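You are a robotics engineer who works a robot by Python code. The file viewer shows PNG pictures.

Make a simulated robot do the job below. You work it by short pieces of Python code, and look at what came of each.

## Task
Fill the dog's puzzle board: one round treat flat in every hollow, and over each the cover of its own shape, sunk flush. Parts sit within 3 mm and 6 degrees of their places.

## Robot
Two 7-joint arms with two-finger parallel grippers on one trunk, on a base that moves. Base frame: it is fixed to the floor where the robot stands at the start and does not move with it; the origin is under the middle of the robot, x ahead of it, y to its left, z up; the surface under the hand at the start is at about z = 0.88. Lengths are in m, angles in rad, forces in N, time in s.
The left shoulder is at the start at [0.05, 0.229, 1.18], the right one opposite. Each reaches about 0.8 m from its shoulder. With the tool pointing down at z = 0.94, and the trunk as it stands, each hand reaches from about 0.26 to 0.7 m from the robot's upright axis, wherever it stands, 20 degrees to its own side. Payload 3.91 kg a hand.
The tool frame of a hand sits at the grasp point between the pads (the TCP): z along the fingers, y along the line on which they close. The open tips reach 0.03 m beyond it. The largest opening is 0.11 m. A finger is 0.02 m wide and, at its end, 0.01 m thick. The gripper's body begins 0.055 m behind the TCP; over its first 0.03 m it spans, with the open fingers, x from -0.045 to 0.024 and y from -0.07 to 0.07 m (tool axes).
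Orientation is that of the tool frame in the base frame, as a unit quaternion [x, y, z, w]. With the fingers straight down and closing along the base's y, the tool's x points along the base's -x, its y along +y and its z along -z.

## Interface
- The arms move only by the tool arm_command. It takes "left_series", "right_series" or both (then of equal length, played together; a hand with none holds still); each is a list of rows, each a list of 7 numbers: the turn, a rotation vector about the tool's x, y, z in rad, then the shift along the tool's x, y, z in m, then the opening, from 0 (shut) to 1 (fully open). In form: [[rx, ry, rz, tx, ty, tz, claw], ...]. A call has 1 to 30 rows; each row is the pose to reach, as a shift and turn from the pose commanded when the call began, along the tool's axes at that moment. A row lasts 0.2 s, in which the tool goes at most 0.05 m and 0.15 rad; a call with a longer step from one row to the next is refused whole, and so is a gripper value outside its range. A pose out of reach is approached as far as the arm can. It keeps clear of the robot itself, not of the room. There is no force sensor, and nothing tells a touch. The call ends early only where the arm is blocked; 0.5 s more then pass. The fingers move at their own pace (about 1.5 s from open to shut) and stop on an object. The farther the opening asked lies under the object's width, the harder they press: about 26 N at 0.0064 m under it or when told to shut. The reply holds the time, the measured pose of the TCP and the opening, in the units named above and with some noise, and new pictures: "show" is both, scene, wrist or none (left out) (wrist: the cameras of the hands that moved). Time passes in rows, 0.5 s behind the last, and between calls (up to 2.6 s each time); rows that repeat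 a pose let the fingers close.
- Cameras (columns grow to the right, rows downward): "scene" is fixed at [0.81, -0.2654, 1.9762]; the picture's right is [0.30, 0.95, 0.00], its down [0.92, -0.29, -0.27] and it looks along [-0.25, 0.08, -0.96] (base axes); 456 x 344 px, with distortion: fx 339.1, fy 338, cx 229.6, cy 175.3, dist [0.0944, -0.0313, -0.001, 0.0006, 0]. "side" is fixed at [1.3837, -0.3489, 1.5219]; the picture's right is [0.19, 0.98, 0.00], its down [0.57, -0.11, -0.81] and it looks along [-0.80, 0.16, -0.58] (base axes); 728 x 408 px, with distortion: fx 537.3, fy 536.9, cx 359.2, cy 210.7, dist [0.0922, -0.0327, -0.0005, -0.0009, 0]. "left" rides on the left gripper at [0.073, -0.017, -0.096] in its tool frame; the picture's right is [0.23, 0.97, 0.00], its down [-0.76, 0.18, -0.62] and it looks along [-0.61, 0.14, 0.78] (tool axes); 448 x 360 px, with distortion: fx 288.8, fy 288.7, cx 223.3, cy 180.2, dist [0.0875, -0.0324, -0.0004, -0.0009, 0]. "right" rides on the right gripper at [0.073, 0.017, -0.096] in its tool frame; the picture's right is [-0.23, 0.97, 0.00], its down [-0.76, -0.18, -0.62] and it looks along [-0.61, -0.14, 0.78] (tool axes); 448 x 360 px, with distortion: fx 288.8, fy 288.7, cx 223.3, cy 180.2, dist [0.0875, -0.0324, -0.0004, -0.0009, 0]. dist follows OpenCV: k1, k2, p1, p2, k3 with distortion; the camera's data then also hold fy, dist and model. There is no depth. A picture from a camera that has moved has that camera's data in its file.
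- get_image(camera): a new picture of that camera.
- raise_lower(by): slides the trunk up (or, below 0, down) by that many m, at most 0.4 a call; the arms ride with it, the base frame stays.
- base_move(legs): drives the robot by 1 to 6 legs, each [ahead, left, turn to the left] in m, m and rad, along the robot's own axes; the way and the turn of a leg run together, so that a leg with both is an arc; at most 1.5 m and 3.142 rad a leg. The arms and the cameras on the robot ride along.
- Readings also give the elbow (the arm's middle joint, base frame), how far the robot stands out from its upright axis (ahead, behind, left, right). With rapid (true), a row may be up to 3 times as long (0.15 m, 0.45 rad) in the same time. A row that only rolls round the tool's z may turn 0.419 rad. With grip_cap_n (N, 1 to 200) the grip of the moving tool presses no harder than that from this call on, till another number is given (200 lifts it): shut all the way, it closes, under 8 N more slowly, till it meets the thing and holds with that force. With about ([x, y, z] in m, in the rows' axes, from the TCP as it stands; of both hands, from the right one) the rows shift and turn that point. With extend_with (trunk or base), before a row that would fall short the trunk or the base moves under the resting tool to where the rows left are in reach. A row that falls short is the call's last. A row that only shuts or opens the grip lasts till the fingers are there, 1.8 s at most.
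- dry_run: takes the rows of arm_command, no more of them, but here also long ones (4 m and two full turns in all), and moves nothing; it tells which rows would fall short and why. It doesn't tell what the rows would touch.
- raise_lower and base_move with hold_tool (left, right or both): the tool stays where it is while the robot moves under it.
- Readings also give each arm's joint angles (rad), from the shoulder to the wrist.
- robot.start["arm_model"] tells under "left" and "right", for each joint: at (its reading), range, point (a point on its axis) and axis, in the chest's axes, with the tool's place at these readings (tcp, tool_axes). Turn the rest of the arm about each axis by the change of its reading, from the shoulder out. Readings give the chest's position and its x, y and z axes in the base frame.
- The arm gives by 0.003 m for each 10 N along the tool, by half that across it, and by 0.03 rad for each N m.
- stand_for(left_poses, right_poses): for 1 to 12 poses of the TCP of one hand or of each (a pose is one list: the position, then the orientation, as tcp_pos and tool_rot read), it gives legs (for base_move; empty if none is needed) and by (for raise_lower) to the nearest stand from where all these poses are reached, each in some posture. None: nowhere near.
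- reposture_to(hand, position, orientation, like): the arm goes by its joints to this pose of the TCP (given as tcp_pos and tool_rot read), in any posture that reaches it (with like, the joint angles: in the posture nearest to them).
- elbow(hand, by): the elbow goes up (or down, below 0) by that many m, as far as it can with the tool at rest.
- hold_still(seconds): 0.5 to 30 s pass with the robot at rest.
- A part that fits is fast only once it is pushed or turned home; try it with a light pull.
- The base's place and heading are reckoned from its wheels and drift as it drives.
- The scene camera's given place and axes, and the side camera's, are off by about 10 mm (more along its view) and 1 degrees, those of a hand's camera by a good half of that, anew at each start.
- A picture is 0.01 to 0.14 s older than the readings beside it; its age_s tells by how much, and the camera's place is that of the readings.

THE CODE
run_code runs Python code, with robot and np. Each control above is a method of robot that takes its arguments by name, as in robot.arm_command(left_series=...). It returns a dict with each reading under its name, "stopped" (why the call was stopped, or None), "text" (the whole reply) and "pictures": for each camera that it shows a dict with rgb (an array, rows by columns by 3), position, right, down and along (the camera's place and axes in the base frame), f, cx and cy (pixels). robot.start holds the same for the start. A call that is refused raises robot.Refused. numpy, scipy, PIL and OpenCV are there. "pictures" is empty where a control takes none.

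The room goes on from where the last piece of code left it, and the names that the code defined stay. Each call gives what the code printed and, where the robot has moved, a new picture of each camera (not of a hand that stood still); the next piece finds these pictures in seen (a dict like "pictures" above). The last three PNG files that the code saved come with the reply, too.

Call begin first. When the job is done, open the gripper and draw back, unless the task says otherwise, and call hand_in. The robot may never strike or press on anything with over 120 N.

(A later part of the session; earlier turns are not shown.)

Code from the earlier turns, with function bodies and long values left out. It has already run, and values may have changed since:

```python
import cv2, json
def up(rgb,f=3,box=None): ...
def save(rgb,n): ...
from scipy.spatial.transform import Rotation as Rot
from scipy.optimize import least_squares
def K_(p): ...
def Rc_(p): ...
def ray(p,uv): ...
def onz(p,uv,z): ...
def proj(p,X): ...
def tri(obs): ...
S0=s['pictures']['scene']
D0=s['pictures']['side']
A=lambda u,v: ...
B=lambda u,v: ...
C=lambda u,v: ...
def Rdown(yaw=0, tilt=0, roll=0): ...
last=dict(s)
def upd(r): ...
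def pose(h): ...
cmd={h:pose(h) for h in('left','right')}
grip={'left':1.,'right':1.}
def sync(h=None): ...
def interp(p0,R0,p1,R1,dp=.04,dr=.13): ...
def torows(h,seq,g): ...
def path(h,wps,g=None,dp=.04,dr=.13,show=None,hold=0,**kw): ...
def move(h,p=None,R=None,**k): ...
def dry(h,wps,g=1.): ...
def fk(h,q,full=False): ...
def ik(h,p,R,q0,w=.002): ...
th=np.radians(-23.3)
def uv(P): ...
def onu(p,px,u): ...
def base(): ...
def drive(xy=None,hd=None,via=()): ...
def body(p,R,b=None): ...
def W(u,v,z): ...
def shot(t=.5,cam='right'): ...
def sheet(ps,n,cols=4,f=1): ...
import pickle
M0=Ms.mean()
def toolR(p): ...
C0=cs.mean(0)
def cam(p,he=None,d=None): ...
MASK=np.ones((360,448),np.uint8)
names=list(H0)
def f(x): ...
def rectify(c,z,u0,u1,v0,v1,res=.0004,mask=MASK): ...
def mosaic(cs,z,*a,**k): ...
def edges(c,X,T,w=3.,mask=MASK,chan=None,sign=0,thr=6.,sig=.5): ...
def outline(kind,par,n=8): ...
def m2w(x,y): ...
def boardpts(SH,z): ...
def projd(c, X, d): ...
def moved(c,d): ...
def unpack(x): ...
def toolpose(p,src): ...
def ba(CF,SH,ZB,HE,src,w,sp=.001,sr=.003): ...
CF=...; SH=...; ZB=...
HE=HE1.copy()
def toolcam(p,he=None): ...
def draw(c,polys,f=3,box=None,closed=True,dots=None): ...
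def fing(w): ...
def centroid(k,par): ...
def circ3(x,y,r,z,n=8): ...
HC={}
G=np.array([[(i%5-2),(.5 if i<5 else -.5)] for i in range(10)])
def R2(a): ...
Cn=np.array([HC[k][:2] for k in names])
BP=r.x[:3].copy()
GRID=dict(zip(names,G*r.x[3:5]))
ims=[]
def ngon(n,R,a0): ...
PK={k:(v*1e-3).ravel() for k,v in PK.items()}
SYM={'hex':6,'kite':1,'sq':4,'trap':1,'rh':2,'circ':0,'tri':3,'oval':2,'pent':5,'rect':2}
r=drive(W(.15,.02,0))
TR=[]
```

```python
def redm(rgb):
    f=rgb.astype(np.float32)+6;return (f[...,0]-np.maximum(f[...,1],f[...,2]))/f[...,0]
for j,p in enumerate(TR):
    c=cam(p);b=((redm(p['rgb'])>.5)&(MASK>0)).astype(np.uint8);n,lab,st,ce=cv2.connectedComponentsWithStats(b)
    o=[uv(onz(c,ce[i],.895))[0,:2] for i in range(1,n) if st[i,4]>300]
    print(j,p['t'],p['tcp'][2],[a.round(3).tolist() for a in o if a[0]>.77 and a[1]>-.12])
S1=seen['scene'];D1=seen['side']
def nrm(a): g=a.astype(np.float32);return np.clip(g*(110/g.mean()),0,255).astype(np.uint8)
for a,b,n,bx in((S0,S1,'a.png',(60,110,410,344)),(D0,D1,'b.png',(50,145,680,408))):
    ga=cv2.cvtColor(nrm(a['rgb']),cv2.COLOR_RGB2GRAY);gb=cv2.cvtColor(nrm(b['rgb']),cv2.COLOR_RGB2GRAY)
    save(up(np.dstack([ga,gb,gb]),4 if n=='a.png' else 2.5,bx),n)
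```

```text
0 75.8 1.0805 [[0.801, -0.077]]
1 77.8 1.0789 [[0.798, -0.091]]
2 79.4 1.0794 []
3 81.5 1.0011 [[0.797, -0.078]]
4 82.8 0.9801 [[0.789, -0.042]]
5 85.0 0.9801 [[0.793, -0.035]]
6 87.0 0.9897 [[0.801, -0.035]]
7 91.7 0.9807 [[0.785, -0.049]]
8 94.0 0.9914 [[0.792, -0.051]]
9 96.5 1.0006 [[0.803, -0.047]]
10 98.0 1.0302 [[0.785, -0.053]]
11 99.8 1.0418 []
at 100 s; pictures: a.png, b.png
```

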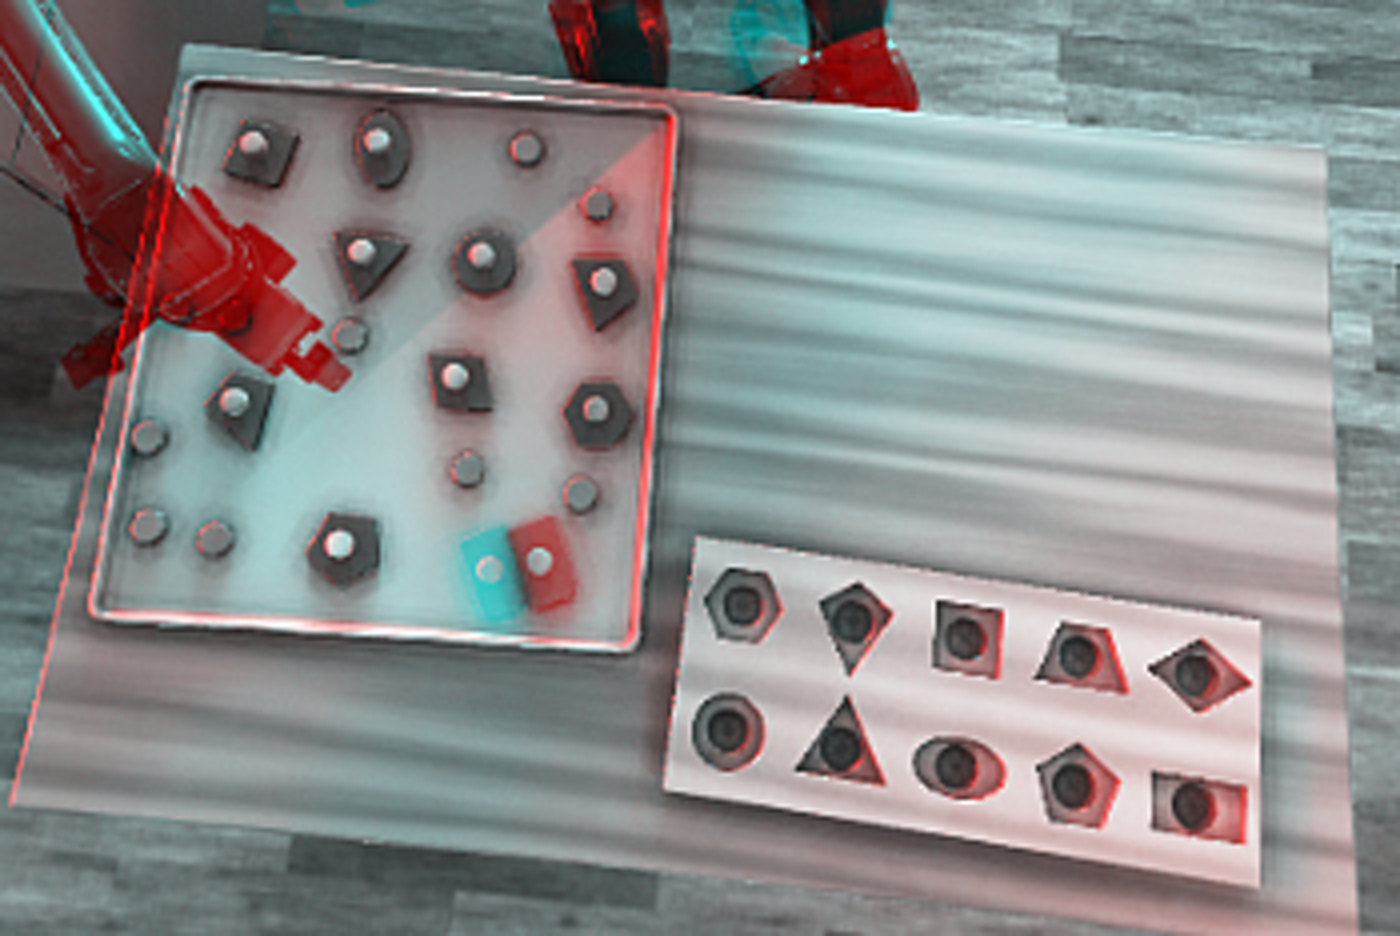

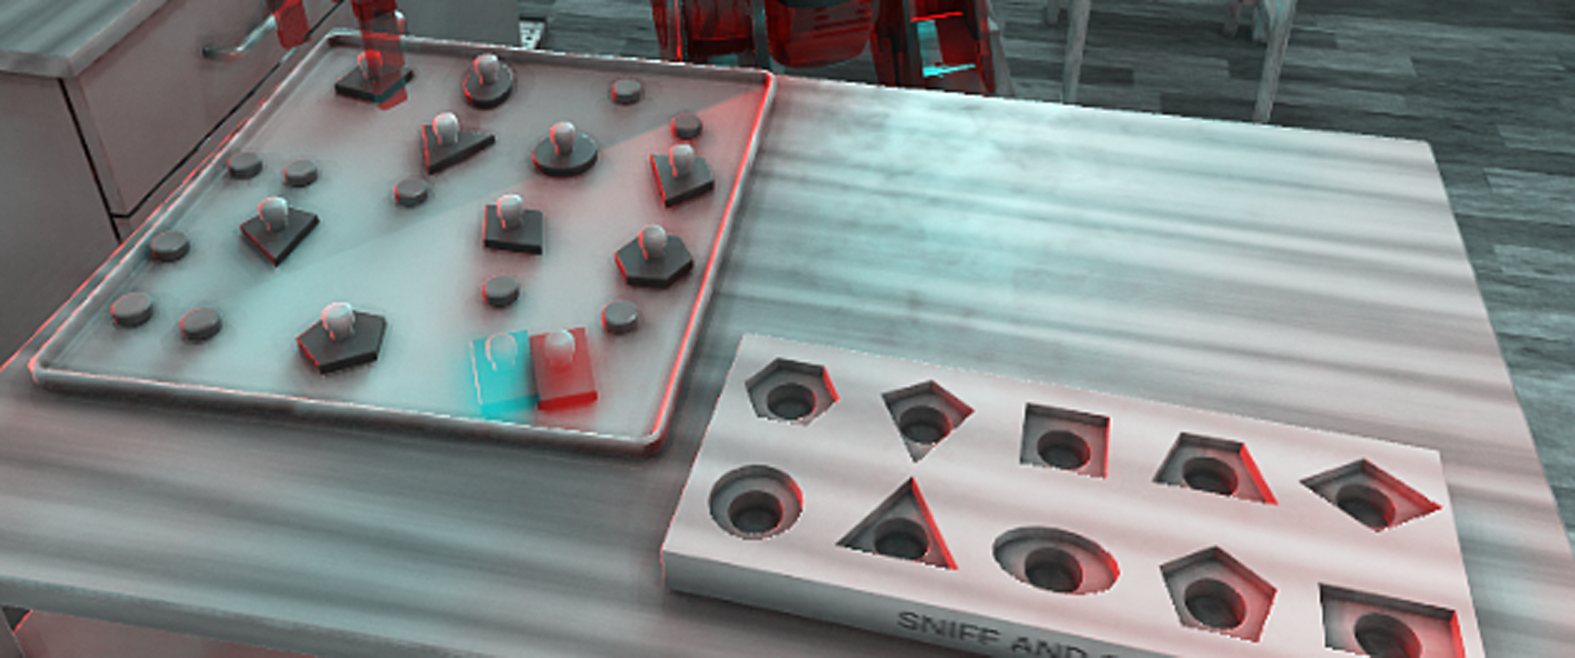

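```python
def inset(k,d):
    par=PK[k].copy()
    if k=='circ': par[2]-=d;return par
    if k=='oval': par[2:4]-=d;return par
    Vt=par.reshape(-1,2);E=np.roll(Vt,-1,0)-Vt;N=np.c_[E[:,1],-E[:,0]];N/=np.linalg.norm(N,axis=1,keepdims=True);N*=np.sign((N*Vt).sum(1))[:,None]
    h=(N*Vt).sum(1)-d
    return np.array([np.linalg.solve(N[[i-1,i]],h[[i-1,i]]) for i in range(len(Vt))]).ravel()
def prism(k,par,x,y,a,z0,z1,cpos,n=8,sel=None):
    P,N=outline(k,par,n);P=P@R2(a).T+[x,y];N=N@R2(a).T
    if sel is None: sel=((cpos[:2]-P)*N).sum(1)>0
    return np.c_[P,np.where(sel,z0,z1)],np.c_[N,np.zeros(len(N))],sel
RB=lambda im:im[...,0]-im[...,2]
RG=lambda im:im[...,0]-im[...,1]
CT=[cam(p) for p in TR]
def blobs(c,kind,z,mask=MASK):
    f=c['rgb'].astype(np.float32)+4;Rr,Gg,Bb=f[...,0],f[...,1],f[...,2]
    warm=(Rr-Bb)/Rr>.25;red=warm&(Gg/Rr<.42)
    n,lab,st,ce=cv2.connectedComponentsWithStats((warm&(mask>0)).astype(np.uint8));o=[]
    bad=set(lab[cv2.erode(mask,np.ones((3,3)),borderValue=0)==0])
    for i in range(1,n):
        if st[i,4]<80 or i in bad: continue
        fr=red[lab==i].mean()
        if (fr>.3)==(kind=='cover'): o.append(onz(c,ce[i],z)[0])
    return np.array(o).reshape(-1,3)
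for j,c in enumerate(CT): print(j,uv(blobs(c,'treat',.888))[:,:2].round(3).tolist())
save(mosaic(CT[4:],.892,.42,.88,-.42,.04),'a.png')
```

```text
0 [[0.745, -0.016], [0.735, -0.108]]
1 [[0.733, -0.109], [0.733, -0.363], [0.805, -0.295], [0.801, -0.348]]
2 [[0.637, -0.219], [0.631, -0.314], [0.629, -0.363], [0.735, -0.362], [0.807, -0.294], [0.803, -0.347]]
3 [[0.735, -0.11]]
4 [[0.744, -0.017], [0.734, -0.109]]
5 [[0.743, -0.018], [0.733, -0.109]]
6 [[0.745, -0.018], [0.735, -0.11]]
7 [[0.734, -0.11], [0.743, -0.018]]
8 [[0.734, -0.109], [0.744, -0.017]]
9 [[0.734, -0.11], [0.744, -0.018]]
10 [[0.735, -0.11], [0.744, -0.018], [0.459, -0.1], [0.503, -0.034]]
11 [[0.635, -0.22], [0.734, -0.109]]
at 100 s; pictures: a.png
```

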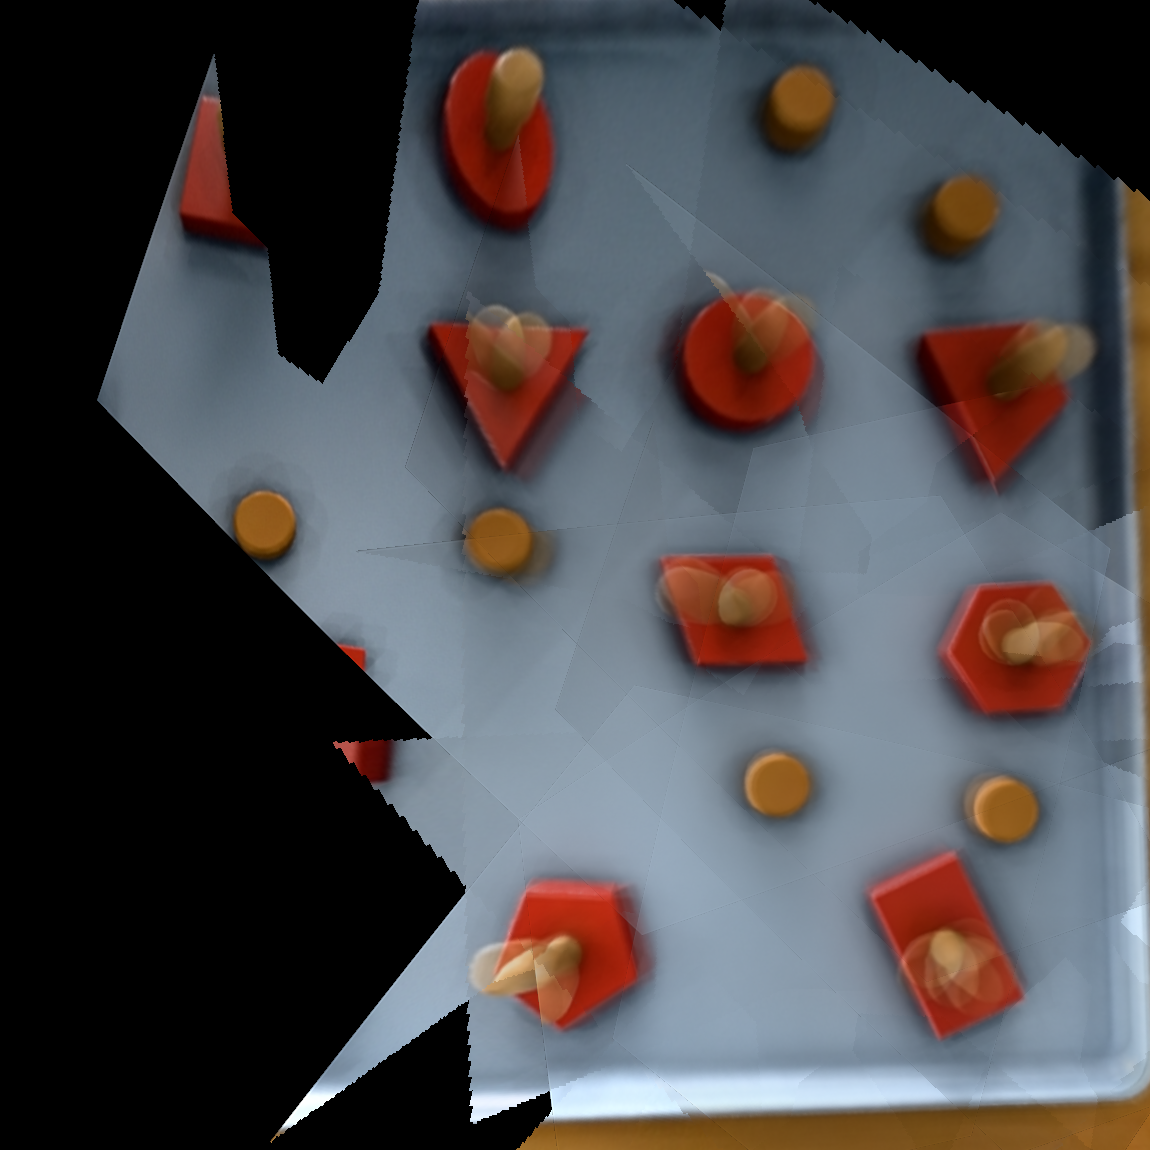

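```python
def coarse(c,k,par,xy,z0,z1,angs,rad=.01,step=.001,chan=RG,mask=MASK,sig=1.5):
    g=cv2.GaussianBlur(chan(c['rgb'].astype(np.float32)),(0,0),sig);gx=cv2.Sobel(g,cv2.CV_32F,1,0)/8*mask;gy=cv2.Sobel(g,cv2.CV_32F,0,1)/8*mask
    dd=np.arange(-rad,rad+1e-9,step);D=np.stack(np.meshgrid(dd,dd),-1).reshape(-1,2);best=(-1e9,)
    for a in angs:
        X,N,_=prism(k,par,xy[0],xy[1],a,z0,z1,c['position']);p=proj(c,X);t=proj(c,X+np.cross([0,0,1.],N)*1e-4)-p;t/=np.linalg.norm(t,axis=1,keepdims=True)
        n=np.c_[t[:,1],-t[:,0]];n*=np.sign(((proj(c,X+N*1e-4)-p)*n).sum(1))[:,None]
        Jx=(proj(c,X+[1e-3,0,0])-p)/1e-3;Jy=(proj(c,X+[0,1e-3,0])-p)/1e-3
        q=(p[None]+D[:,0,None,None]*Jx+D[:,1,None,None]*Jy).astype(np.float32)
        sc=-(cv2.remap(gx,q[...,0],q[...,1],cv2.INTER_LINEAR)*n[:,0]+cv2.remap(gy,q[...,0],q[...,1],cv2.INTER_LINEAR)*n[:,1])
        sc=np.sqrt(np.clip(sc,0,None)).mean(1);i=sc.argmax()
        if sc[i]>best[0]: best=(sc[i],xy[0]+D[i,0],xy[1]+D[i,1],a)
    return best
def m2(x,y): return W(.42+y*.0004,-.42+x*.0004,0)[:2]
OB=[]
for k,xy,j in(('rect',m2(946,945),4),('hex',m2(1016,648),6),('rh',m2(735,610),10),('tri',m2(508,372),11),('circ',m2(750,357),11),('pent',m2(567,950),6)):
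    b=coarse(CT[j],k,inset(k,.0015),xy,.884,.893,np.arange(0,2*np.pi/SYM[k],.04) if SYM[k] else [0]);print(k,b);OB.append((k,np.array(b[1:])))
for u_,v_ in((.734,-.109),(.744,-.018),(.636,-.22)): OB.append(('treat',np.r_[W(u_,v_,0)[:2],0]))
VS=CT[4:];nv=len(VS);no=len(OB)
def geo(x,o,cpos,sel=None):
    k=OB[o][0];p=x[5+3*o:8+3*o]
    if k=='treat': return prism('circ',[0,0,x[3]],*p,x[0],x[4],cpos,sel=sel)
    return prism(k,inset(k,x[2]),*p,x[0],x[1],cpos,sel=sel)
x=np.r_[.884,.893,.0015,.0125,.893,np.concatenate([o[1] for o in OB]),np.zeros(6*nv)]
for w in(6,3,2):
    E=[]
    for j,c in enumerate(VS):
        cm=moved(c,x[5+3*no+6*j:][:6])
        for o in range(no):
            X,N,sel=geo(x,o,cm['position']);i,a,n,g=edges(cm,X,N,w,chan=RB if OB[o][0]=='treat' else RG,sign=-1,thr=18)
            if len(i)>8: E.append((j,o,sel,i,a,n))
    def f(x):
        D=x[5+3*no:].reshape(nv,6);o_=[]
        for j,o,sel,i,a,n in E:
            e=((projd(VS[j],geo(x,o,None,sel)[0][i],D[j])-a)*n).sum(1)/(w/5);o_.append(np.sign(e)*np.sqrt(np.log1p(e*e))*.5)
        return np.concatenate(o_+[(D[:,:3]/.0006).ravel(),(D[:,3:]/.0015).ravel()])
    r=least_squares(f,x,x_scale=.001,max_nfev=8);x=r.x;print(x[:5]*1e3,r.cost,len(r.fun))
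print((x[5+3*no:].reshape(nv,6)*1e3).round(1))
XT=x.copy()
ims=[]
for j in(0,5):
    cm=moved(VS[j],x[5+3*no+6*j:][:6]);ims.append(draw(cm,[(geo(x,o,cm['position'])[0],(0,255,0)) for o in range(no)],4,(60,0,400,220)))
save(np.vstack(ims),'a.png')
```

```text
rect (np.float64(4.822988158976903), np.float64(0.7164655194051642), np.float64(-0.35285268050911844), np.float64(0.04))
hex (np.float64(4.385999433721001), np.float64(0.6194293633733686), np.float64(-0.2801453761270317), np.float64(0.16))
rh (np.float64(4.293042960792237), np.float64(0.5590096638888764), np.float64(-0.37936645775103767), np.float64(0.56))
tri (np.float64(4.084053335826073), np.float64(0.43665803675229714), np.float64(-0.4231054573329957), np.float64(0.08))
circ (np.float64(4.034108325128978), np.float64(0.46843616311233366), np.float64(-0.3318265746036071), 0)
pent (np.float64(4.250377319585202), np.float64(0.660337713979305), np.float64(-0.4958802429258564), np.float64(0.48))
[884.3541 891.4967   0.7315  13.0634 892.8024] 14.425541496437484 1462
[884.4564 891.615    0.7427  12.2219 892.9898] 31.8515700891607 1487
[884.5548 891.7043   0.7518  12.2442 893.0372] 51.68372560018296 1503
[[-0.1 -0.3 -0.2 -0.5  0.2 -0.2]
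 [ 0.8 -0.3  0.3 -0.3 -0.4  1.4]
 [-0.9  0.3 -0.1  1.3  1.2 -1. ]
 [ 0.6  0.3 -0.2  0.7 -0.4 -1.2]
 [-0.4 -0.1 -0.5 -0.6  0.7  0.3]
 [-0.1  0.5  0.3  0.6  0.1  0.9]
 [-0.1  0.3 -0.1  0.8 -0.6  0.2]
 [ 0.2 -0.6  0.6 -0.2 -0.4 -0.7]]
at 100 s; pictures: a.png
```

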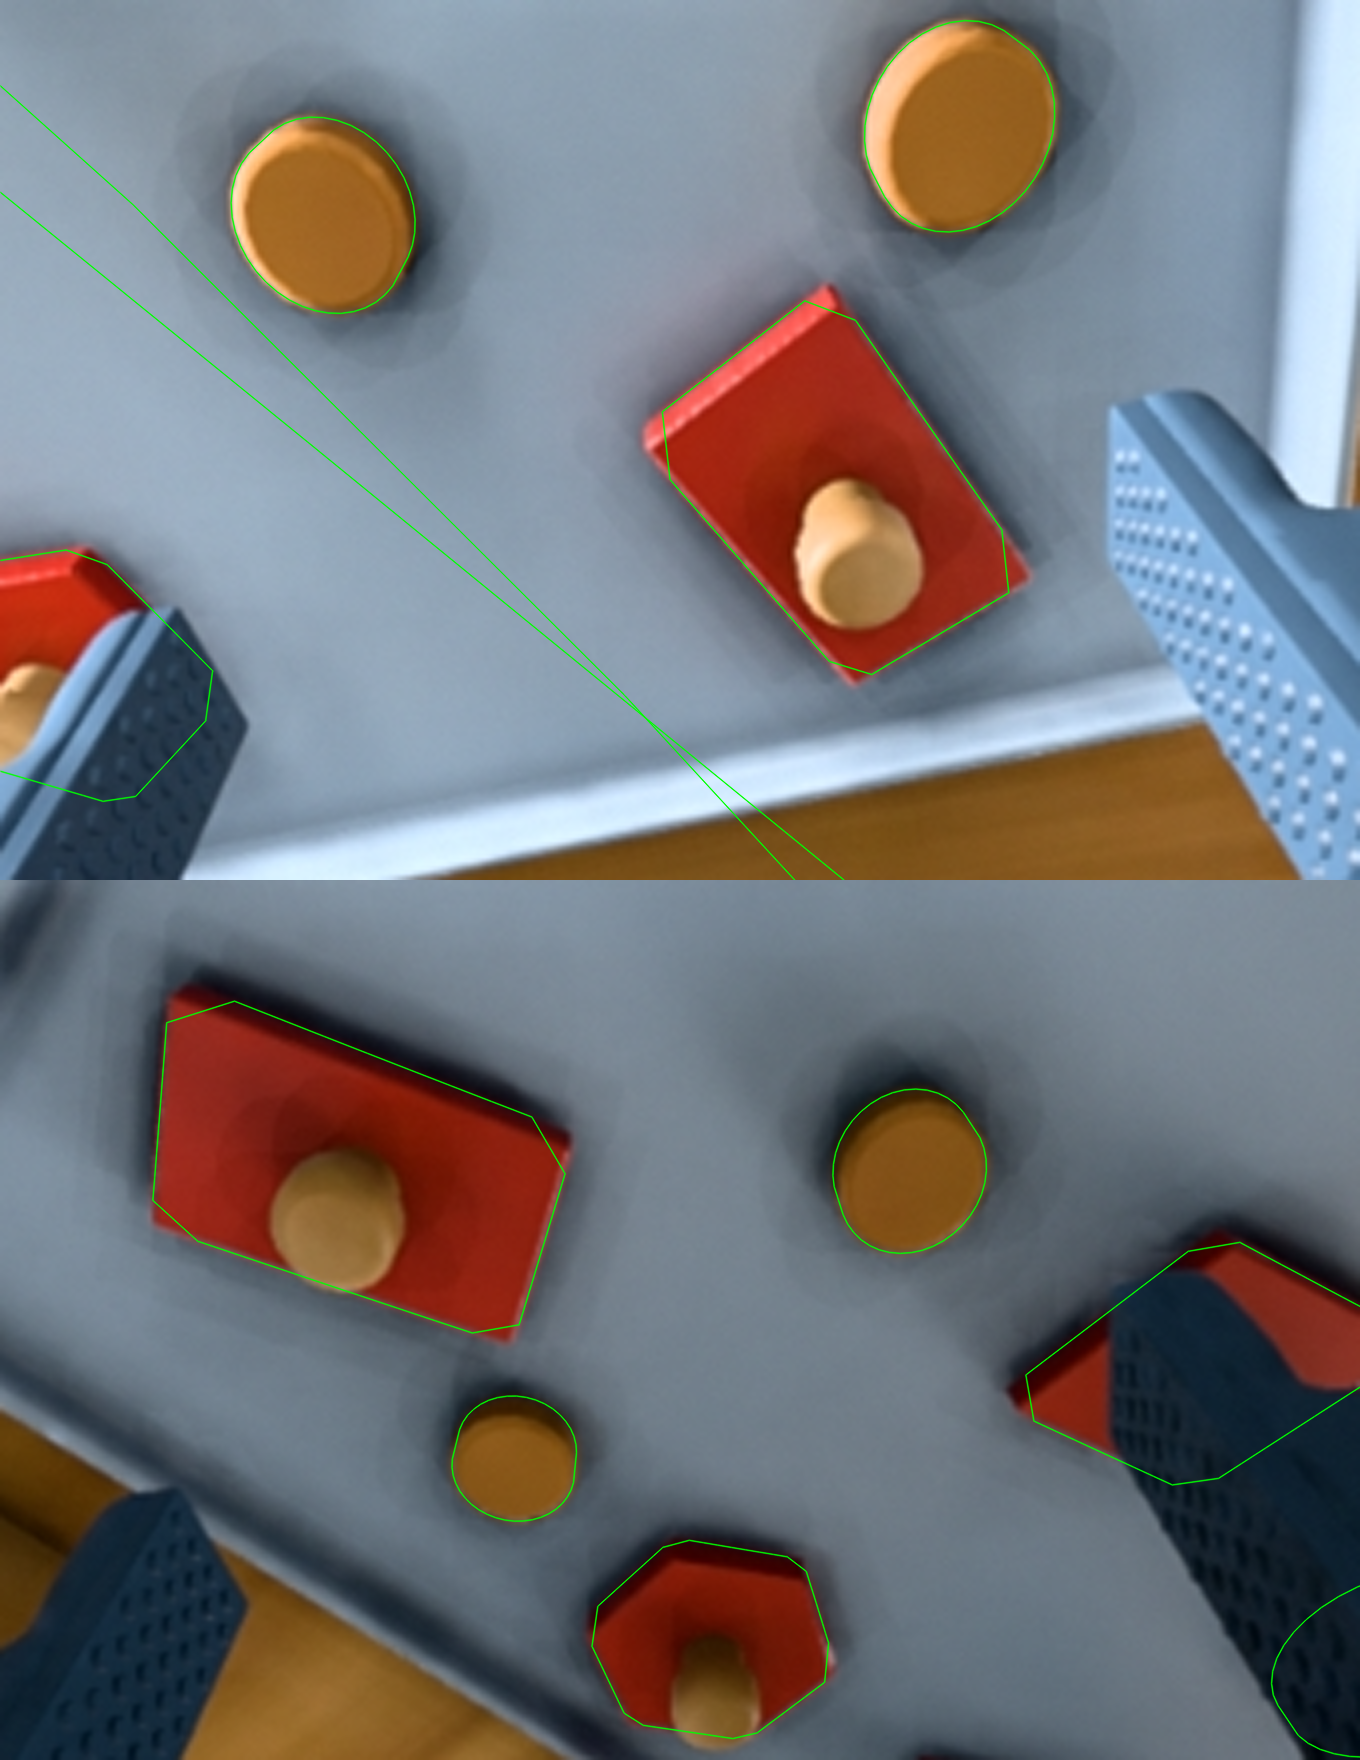

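```python
print('high chair',uv(onz(D0,[[333,168],[452,182]],0)))
ZT=.8840;RT=.0123;TT=.0092
BODY=np.ones((360,448),np.uint8);cv2.fillPoly(BODY,[np.array([[0,294],[448,229],[448,360],[0,360]])],0)
def fmask(p):
    c=toolcam(p);m=BODY.copy();w=p['w']
    for sg in(-1,1):
        for z0,z1,t in((.008,.0305,.0105),(-.045,.016,.018)):
            X=np.array([[x,sg*y,z] for x in(-.0105,.0105) for y in(w/2-.0003,w/2+t) for z in(z0,z1)])
            cv2.fillConvexPoly(m,cv2.convexHull(proj(c,X).round().astype(np.int32)),0)
    return cv2.erode(m,np.ones((3,3)))
def look(t=.5):
    c=cam(shot(t));c['mask']=fmask(c);return c
def setgrip(w,cap=None):
    grip['right']=float(np.clip(w/.11,0,1));kw={} if cap is None else {'grip_cap_n':cap}
    return upd(robot.arm_command(right_series=[[0,0,0,0,0,0,grip['right']]],**kw))
def goto(c,p,R=None,**k):
    """relative move so that the tool as seen in c comes to p,R"""
    p0,R0=cmd['right'];return move('right',p0+np.array(p)-c['T'],R0 if R is None else R*c['Rt'].inv()*R0,**k)
def yawof(R): x=R.apply([-1,0,0]);return np.arctan2(x[1],x[0])
def wrap(a,per=2*np.pi): return (a+per/2)%per-per/2
def fittreat(c,xy,z0=ZT,chan=RB,thr=10,ws=(5,2.5,2)):
    x=np.array(xy[:2],float)
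    for w in ws:
        X,N,sel=prism('circ',[0,0,RT],*x,0,z0+.0005,z0+TT,c['position']);i,a,n,g=edges(c,X,N,w,mask=c['mask'],chan=chan,sign=-1,thr=thr)
        r=least_squares(lambda x:((proj(c,prism('circ',[0,0,RT],*x,0,z0+.0005,z0+TT,None,sel=sel)[0][i])-a)*n).sum(1),x,loss='cauchy',f_scale=w/4,x_scale=.001);x=r.x
    return x,len(i),float(np.median(abs(r.fun)))
def findtreat(c,xy):
    b=blobs(c,'treat',ZT+.004,c['mask']);d=np.linalg.norm(b[:,:2]-xy[:2],axis=1)
    if len(d)==0 or d.min()>.02: raise RuntimeError('treat not where expected %s'%(uv(b),))
    return fittreat(c,b[d.argmin()])
path('right',[(W(.72,-.05,1.02),None),(None,Rdown(th+1.3)),(None,Rdown(th+.3))],g=.042/.11)
t1=W(.734,-.109,0)
move('right',t1+[0,0,.97],Rdown(th+.3));c=look();print(c['w'],findtreat(c,t1),t1)
im=c['rgb'].copy();im[(c['mask']==0)&(cv2.dilate(c['mask'],np.ones((3,3)))>0)]=(0,255,0);save(up(im,3),'a.png')
```

```text
high chair [[-1.0441 -0.4478  0.    ]
 [-1.0365  0.2004  0.    ]]
0.0415 (array([ 0.6304, -0.3902]), 40, 0.16559812945853597) [ 0.631  -0.3904  0.    ]
at 106 s; pictures: scene, right, side, a.png
```

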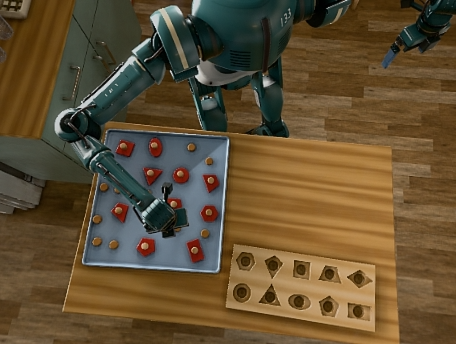

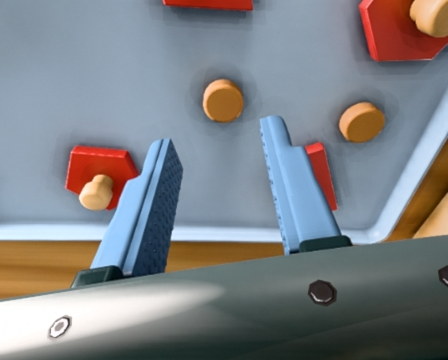

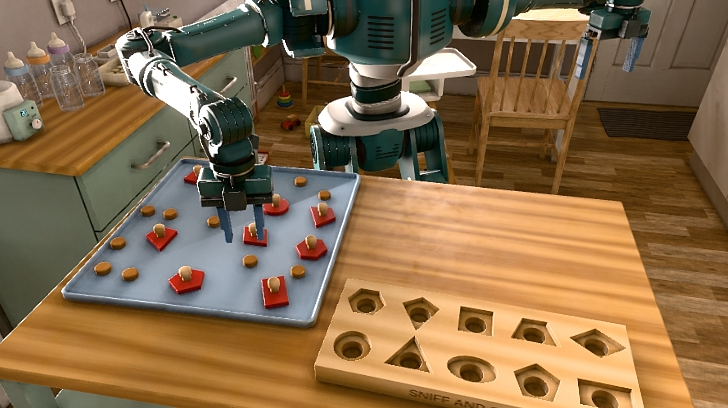

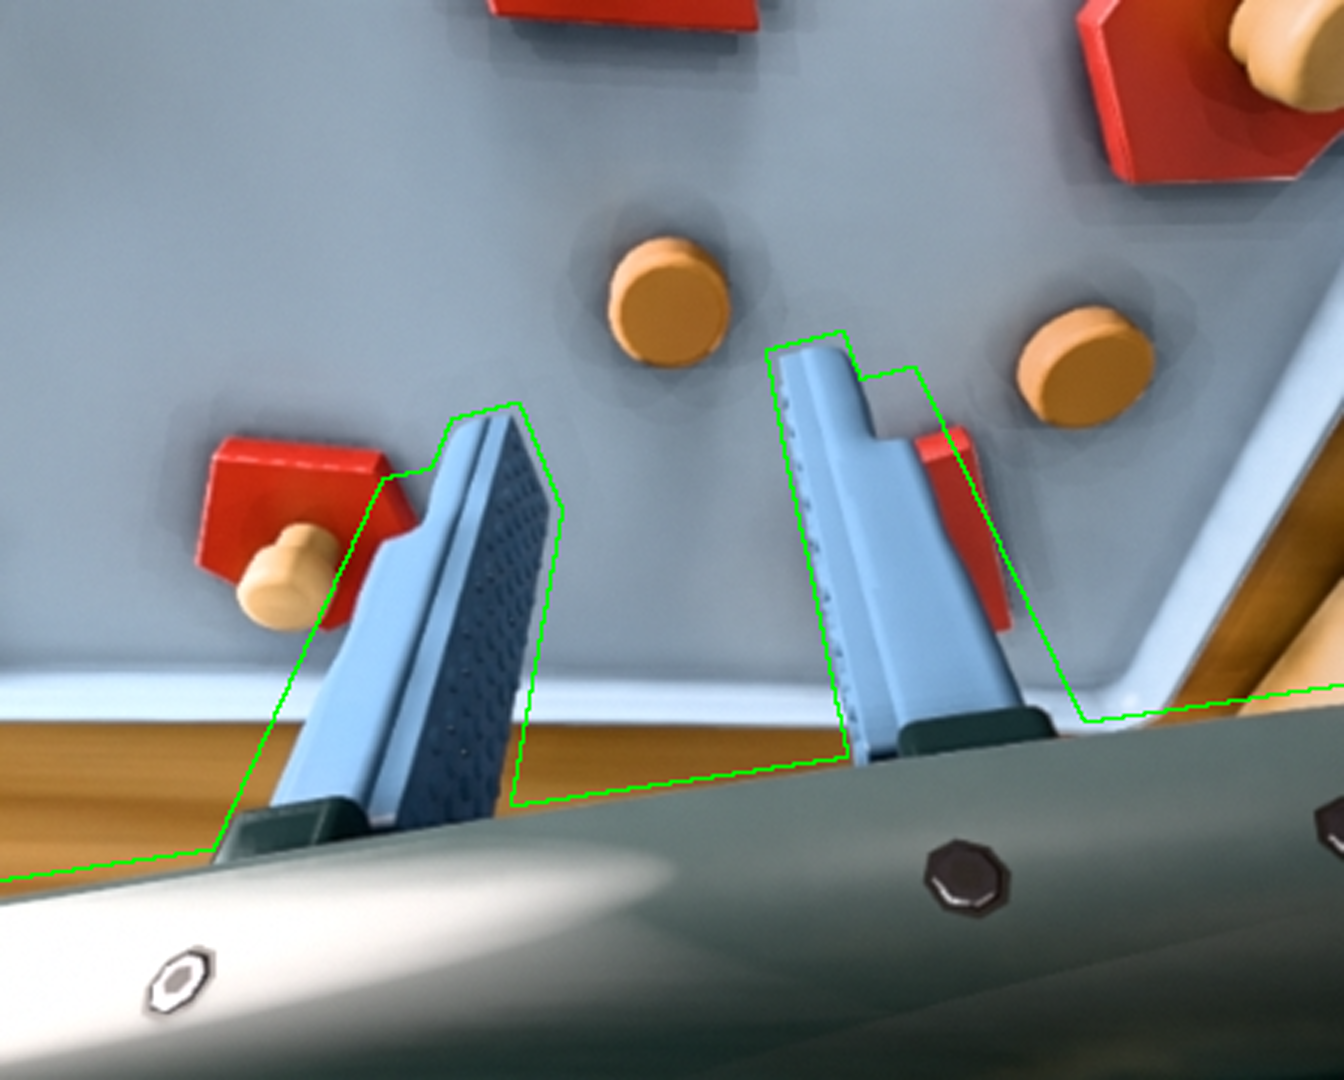

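```python
def fmask(p):
    c=toolcam(p);m=BODY.copy();w=p['w']
    for sg in(-1,1):
        for z0,z1,t in((.004,.030,.0098),(-.045,.008,.0165)):
            X=np.array([[x,sg*y,z] for x in(-.0102,.0102) for y in(w/2,w/2+t) for z in(z0,z1)])
            cv2.fillConvexPoly(m,cv2.convexHull(proj(c,X).round().astype(np.int32)),0)
    return cv2.erode(m,np.ones((3,3)))
xy,_,_=findtreat(c,t1);Rg=Rdown(th+.3)
goto(c,np.r_[xy,ZT+.045],Rg);c=look();xy,n_,e_=fittreat(c,xy);print(xy,n_,e_,c['T'],(c['Rt']*Rg.inv()).as_rotvec())
goto(c,np.r_[xy,ZT+.035],Rg,dp=.005);c=look();z0=cmd['right'][0][2];zs=c['T'][2]
for i in range(9):
    xy2,n_,e_=fittreat(c,xy)
    print(i,'cmd',round((cmd['right'][0][2]-z0+zs-.03-ZT)*1e3,2),'cam',round((c['T'][2]-.03-ZT)*1e3,2),'tcp',round((c['tcp'][2]-.03-ZT)*1e3,2),((xy2-c['T'][:2])*1e3).round(2),c['chest'][2])
    if c['T'][2]-(cmd['right'][0][2]-z0+zs)>.0012 or i==8: break
    move('right',cmd['right'][0]-[0,0,.001]);c=look()
move('right',cmd['right'][0]+[0,0,.006],dp=.003);c=look();print(c['T'][2]-.03-ZT)
```

```text
[ 0.6311 -0.3889] 40 0.18116578447190224 [ 0.6311 -0.3876  0.9272] [ 0.0003 -0.0047 -0.0007]
0 cmd 5.32 cam 5.32 tcp 6.0 [0.31 0.16] 1.2004
1 cmd 4.32 cam 4.79 tcp 5.4 [0.68 0.04] 1.2004
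2 cmd 3.32 cam 3.59 tcp 4.0 [0.61 0.05] 1.2004
3 cmd 2.32 cam 3.7 tcp 4.1 [0.6  0.03] 1.2004
0.010093294263604835
at 113 s; pictures: scene, right, side
```

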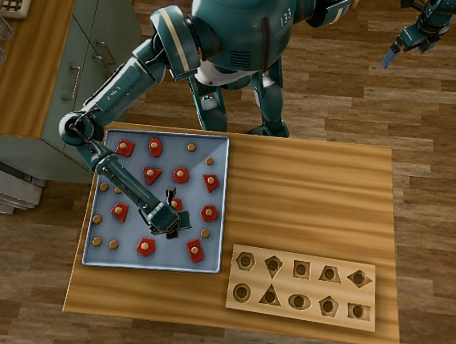

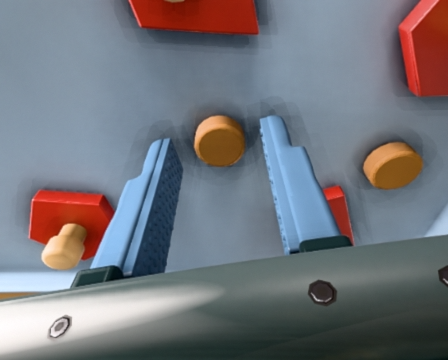

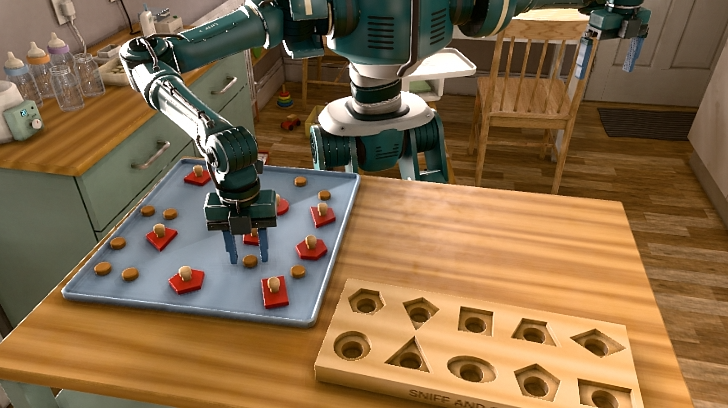

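```python
z0=cmd['right'][0][2];zs=c['T'][2]
for i in range(11):
    xy2,n_,e_=fittreat(c,xy)
    print(i,'cmd',round((cmd['right'][0][2]-z0+zs-.03-ZT)*1e3,2),'cam',round((c['T'][2]-.03-ZT)*1e3,2),'tcp',round((c['tcp'][2]-.03-ZT)*1e3,2),((xy2-c['T'][:2])*1e3).round(2),proj(c,np.r_[xy2,ZT])[0],c['chest'][2])
    if c['T'][2]-(cmd['right'][0][2]-z0+zs)>.003 or i==10: break
    move('right',cmd['right'][0]-[0,0,.0015]);c=look()
move('right',cmd['right'][0]+[0,0,.012],dp=.004);c=look();print(c['T'][2]-.03-ZT)
```

```text
0 cmd 10.09 cam 10.09 tcp 9.4 [ 1.07 -0.08] [219.3319 136.5624] 1.2004
1 cmd 8.59 cam 8.68 tcp 9.0 [ 0.81 -0.04] [219.3225 137.6211] 1.2004
2 cmd 7.09 cam 5.92 tcp 6.1 [0.54 0.05] [219.2355 139.8175] 1.2004
3 cmd 5.59 cam 4.72 tcp 5.7 [0.6  0.06] [219.2186 141.2542] 1.2004
4 cmd 4.09 cam 3.02 tcp 3.9 [0.41 0.05] [219.0369 142.6547] 1.2004
5 cmd 2.59 cam 2.62 tcp 1.8 [ 0.95 -0.23] [219.0018 144.1789] 1.2004
6 cmd 1.09 cam 0.83 tcp 1.2 [ 0.4  -0.03] [218.8346 145.1   ] 1.2004
7 cmd -0.41 cam 0.83 tcp 1.2 [ 0.41 -0.03] [218.8516 145.1106] 1.2004
8 cmd -1.91 cam 0.83 tcp 1.2 [ 0.41 -0.03] [218.8483 145.094 ] 1.2016
9 cmd -3.41 cam 0.83 tcp 1.2 [ 0.41 -0.04] [218.8372 145.1092] 1.2016
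0.008181774004402897
at 123 s; pictures: scene, side
```

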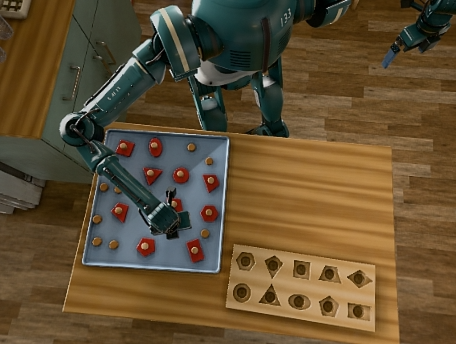

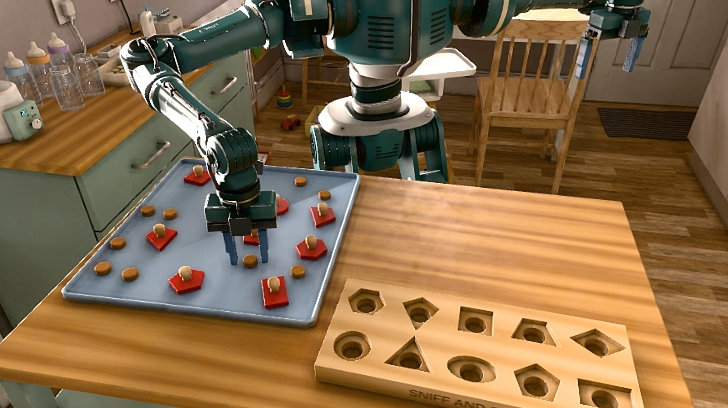

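```python
ZT=.8842;TIP=.0308
def look(t=.5):
    p=shot(t);Rt=toolR(p);tc=p['position']-Rt.apply(C0)
    c=cam(p,d=np.r_[.4*(p['tcp']-tc),0,0,0]);c['mask']=fmask(c);return c
c=look();xy,n_,e_=fittreat(c,xy)
goto(c,np.r_[xy,ZT+TIP+.0035],Rg,dp=.004);c=look();xy,n_,e_=fittreat(c,xy);print((xy-c['T'][:2])*1e3,(c['T'][2]-TIP-ZT)*1e3);c0=c
r=setgrip(0,10);c1=look();print(r['right_width'],c1['w'])
move('right',cmd['right'][0]+[0,0,.02],dp=.008);move('right',cmd['right'][0]+[0,0,.07]);c2=look();print(c2['w'])
save(np.hstack([up(k['rgb'],5,(165,95,285,205)) for k in(c0,c1,c2)]),'a.png')
```

```text
[0.242  0.1946] 4.150485022217487
0.0235 0.0234
0.0234
at 129 s; pictures: scene, right, side, a.png
```

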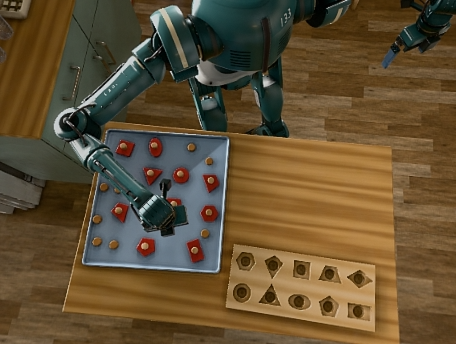

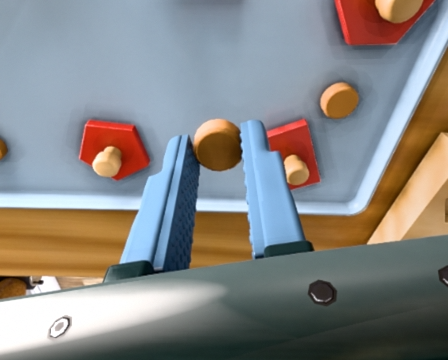

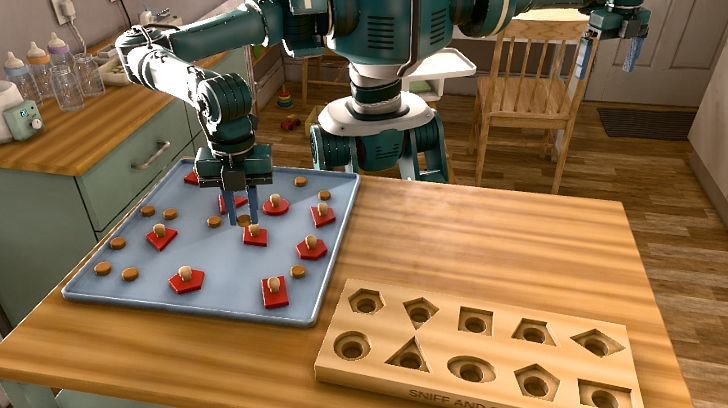

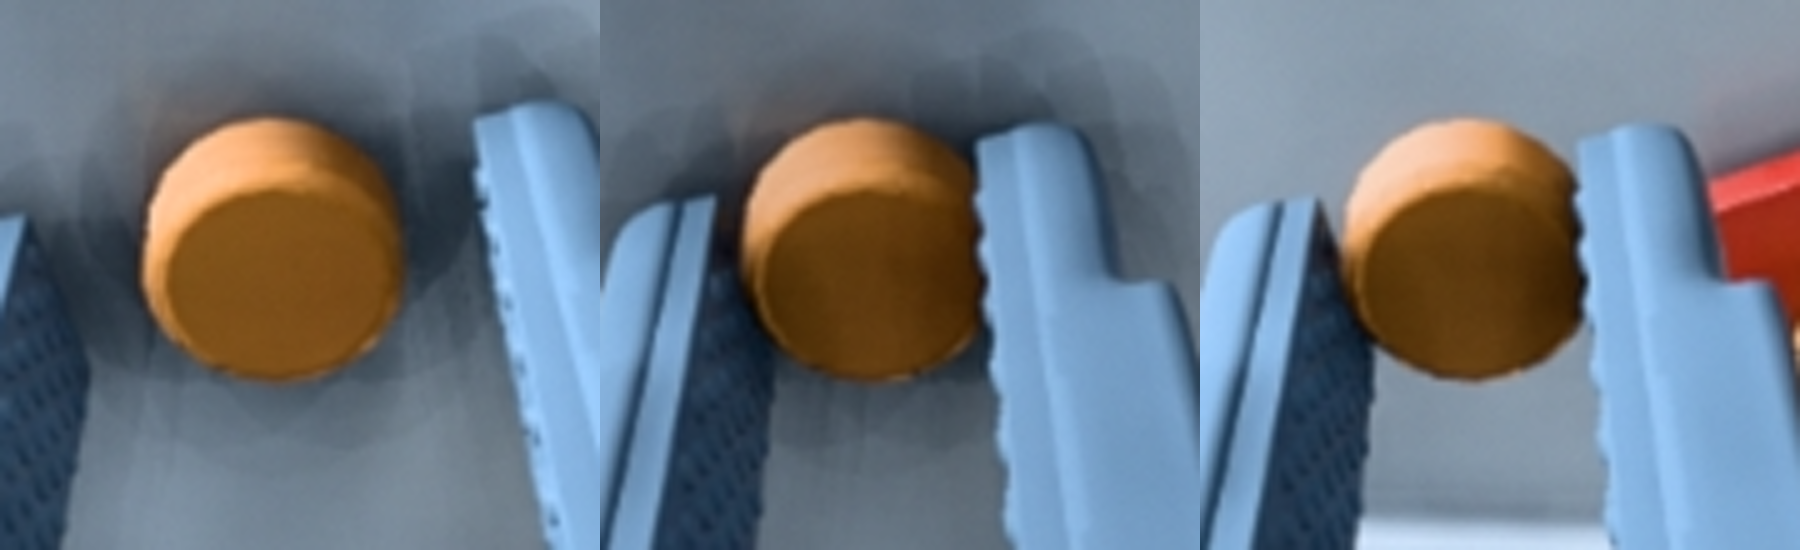

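```python
BP0=BP.copy();covered=set();filled=set()
def TW(u,v,z=0.):
    p=R2(BP[2]-BP0[2])@(W(u,v,0)[:2]-BP0[:2])+BP[:2];return np.r_[p,z]
def thw(): return th+BP[2]-BP0[2]
def hole(k,bp=None):
    bp=BP if bp is None else bp
    return R2(bp[2])@GRID[k]+bp[:2]
def inside(k,P,m=0.):
    par=inset(k,m)
    if k=='circ': return np.hypot(*P.T)<par[2]
    if k=='oval': return np.hypot(P[:,0]/par[2],P[:,1]/par[3])<1
    Vt=par.reshape(-1,2);E=np.roll(Vt,-1,0)-Vt;N=np.c_[E[:,1],-E[:,0]];N*=np.sign((N*Vt).sum(1))[:,None]
    return (P@N.T<(N*Vt).sum(1)).all(1)
def bmodel(c,bp):
    cp=np.r_[(c['position'][:2]-bp[:2])@R2(bp[2]),c['position'][2]];Xs=[];Ns=[];lab=[]
    for k in names:
        if k in covered: continue
        P,N=outline(k,PK[k],8);Xs.append(np.c_[P+GRID[k],np.full(len(P),ZB)]);Ns.append(N);lab+=[k]*len(P)
        P,N=outline('circ',[0,0,.0156],6);Q=P+(cp[:2]-GRID[k]-P)*(.009/(cp[2]-ZB+.009));v=inside(k,Q,.002)
        Xs.append(np.c_[P+GRID[k],np.full(len(P),ZB-.009)][v]);Ns.append(N[v]);lab+=[k+'o']*int(v.sum())
    return np.vstack(Xs),np.vstack(Ns),np.array(lab)
def b2w(X,bp): return np.c_[X[:,:2]@R2(bp[2]).T+bp[:2],X[:,2] if X.shape[1]>2 else np.zeros(len(X))]
def adj(c,dz,rx,ry):
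    Rm=cv2.Rodrigues(np.array([rx,ry,0.]))[0];o=dict(c);R=Rm@Rc_(c);T=c['T']+[0,0,dz]
    o.update(position=T+Rm@(c['position']-c['T']),right=R[:,0],down=R[:,1],along=R[:,2],T=T,Rt=Rot.from_matrix(Rm)*c['Rt']);return o
def fitboard(c,rad=0.,mask=None,setbp=True):
    global BP
    mask=c['mask'] if mask is None else mask
    bp=BP.copy();Xb,Nb,lab=bmodel(c,bp);piv=c['T'][:2]
    def bpof(x): return np.r_[R2(x[2])@(bp[:2]-piv)+piv+x[:2],bp[2]+x[2]]
    x=np.zeros(6)
    if rad:
        g=cv2.GaussianBlur(np.log(c['rgb'][...,1].astype(np.float32)+15),(0,0),1.5);gx=cv2.Sobel(g,cv2.CV_32F,1,0)*mask;gy=cv2.Sobel(g,cv2.CV_32F,0,1)*mask
        dd=np.arange(-rad,rad+1e-9,.001);D=np.stack(np.meshgrid(dd,dd),-1).reshape(-1,2);best=(-1,)
        for a in np.arange(-.03,.031,.01):
            b=bpof([0,0,a]);X=b2w(Xb,b);N=b2w(Nb,[0,0,b[2]]);cc=(X-c['position'])@Rc_(c);v=(cc[:,2]>.02)&(np.hypot(cc[:,0],cc[:,1])<1.0*cc[:,2]);X,N=X[v],N[v]
            p=proj(c,X);t=proj(c,X+np.cross([0,0,1.],N)*1e-4)-p;t/=np.linalg.norm(t,axis=1,keepdims=True);n=np.c_[t[:,1],-t[:,0]];n*=np.sign(((proj(c,X+N*1e-4)-p)*n).sum(1))[:,None]
            Jx=(proj(c,X+[1e-3,0,0])-p)/1e-3;Jy=(proj(c,X+[0,1e-3,0])-p)/1e-3;q=(p[None]+D[:,0,None,None]*Jx+D[:,1,None,None]*Jy).astype(np.float32)
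            sc=np.sqrt(np.clip(cv2.remap(gx,q[...,0],q[...,1],cv2.INTER_LINEAR)*n[:,0]+cv2.remap(gy,q[...,0],q[...,1],cv2.INTER_LINEAR)*n[:,1],0,None)).sum(1);i=sc.argmax()
            if sc[i]>best[0]: best=(sc[i],*D[i],a)
        x[:3]=best[1:]
    for w in(4,2.5,1.75):
        b=bpof(x);Xb,Nb,lab=bmodel(c,b);i,a,n,g=edges(adj(c,*x[3:]),b2w(Xb,b),b2w(Nb,[0,0,b[2]]),w,mask=mask,thr=6)
        def f(x):
            e=((proj(adj(c,*x[3:]),b2w(Xb[i],bpof(x)))-a)*n).sum(1);f.e=e;e=e/(w/4.5)
            return np.r_[np.sign(e)*np.sqrt(np.log1p(e*e))*.5,x[3]/.0005,x[4:]/.0015,x[:2]/(.01 if rad else .002),x[2]/(.02 if rad else .004)]
        x=least_squares(f,x,x_scale=.001,max_nfev=20).x
    f(x);o=adj(c,*x[3:]);o['bp']=bpof(x);o['fit']=(len(i),round(float(np.median(abs(f.e))),2),(x*1e3).round(1).tolist());o['dots']=a
    if setbp:
        if len(i)<25 or o['fit'][1]>.6: raise RuntimeError('board fit poor %s'%(o['fit'],))
        BP=o['bp'].copy()
    return o
def pocketpoly(k,bp,z,m=0.):
    par=inset(k,m);P=outline(k,par,10)[0] if k in('circ','oval') else par.reshape(-1,2)
    return b2w(np.c_[P+GRID[k],np.full(len(P),z)],bp)
def drawboard(c,f=3,box=None,extra=[]):
    ks=[k for k in names if ray_ok(c,np.r_[hole(k,c['bp']),ZB])]
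    return draw(c,[(pocketpoly(k,c['bp'],ZB),(0,255,0)) for k in ks]+[(circ3(*hole(k,c['bp']),.0156,ZB-.009)[0],(0,255,255)) for k in ks if k not in covered]+extra,f,box)
def ray_ok(c,X):
    cc=(X-c['position'])@Rc_(c);return cc[2]>.02 and np.hypot(cc[0],cc[1])<1.0*cc[2]
HU={k:uv(np.r_[hole(k,BP0),0])[0,:2] for k in names}
def carry(yaw=None,z=1.02):
    # hand to a mid place in front of the shoulder
    b=base();sh=np.array(last['chest position'])[:2]+R2(b[2])@[.05,-.229]
    p=np.r_[sh+R2(thw())@[.44,0.],z]
    path('right',[(np.r_[cmd['right'][0][:2],max(z,cmd['right'][0][2])],None),(p,None)])
    if yaw is not None: turn(yaw)
def turn(yaw,p=None):
    # yaw relative to the table, taken the way that stays inside joint 7's range
    y0=wrap(yawof(cmd['right'][1])-thw()-.73)+.73;n=max(1,int(np.ceil(abs(yaw-y0)/1.0)));p0=cmd['right'][0];p=p0 if p is None else np.array(p)
    path('right',[(p0+(p-p0)*i/n,Rdown(thw()+y0+(yaw-y0)*i/n)) for i in range(1,n+1)])
def stand(u,v):
    hd=thw()+np.radians(30);b=base();t=TW(u,v)
    if np.linalg.norm(t[:2]-b[:2])<.02 and abs(hd-b[2])<.02: return
    drive(t,hd if abs(hd-b[2])>.015 else None);upd(robot.hold_still(seconds=.5));sync('right')
def boardstand(k): stand(.19,HU[k][1]+.173-(.06 if HU[k][0]>.86 else .12))
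carry(0.);boardstand('rect');print(base(),last['time_s'])
turn(0.,np.r_[hole('rect'),1.0]);c=fitboard(look(),rad=.025);print(c['fit'],c['q'],c['w']);save(drawboard(c),'a.png')
```

```text
[0.3988 0.4323 0.114 ] 135.6
(133, 0.15, [-3.0, -5.1, -4.7, 0.4, -0.5, 0.4]) [ 1.365  0.826 -1.176  0.908  1.311 -1.672  0.564] 0.0234
at 137 s; pictures: scene, right, left, side, a.png
```

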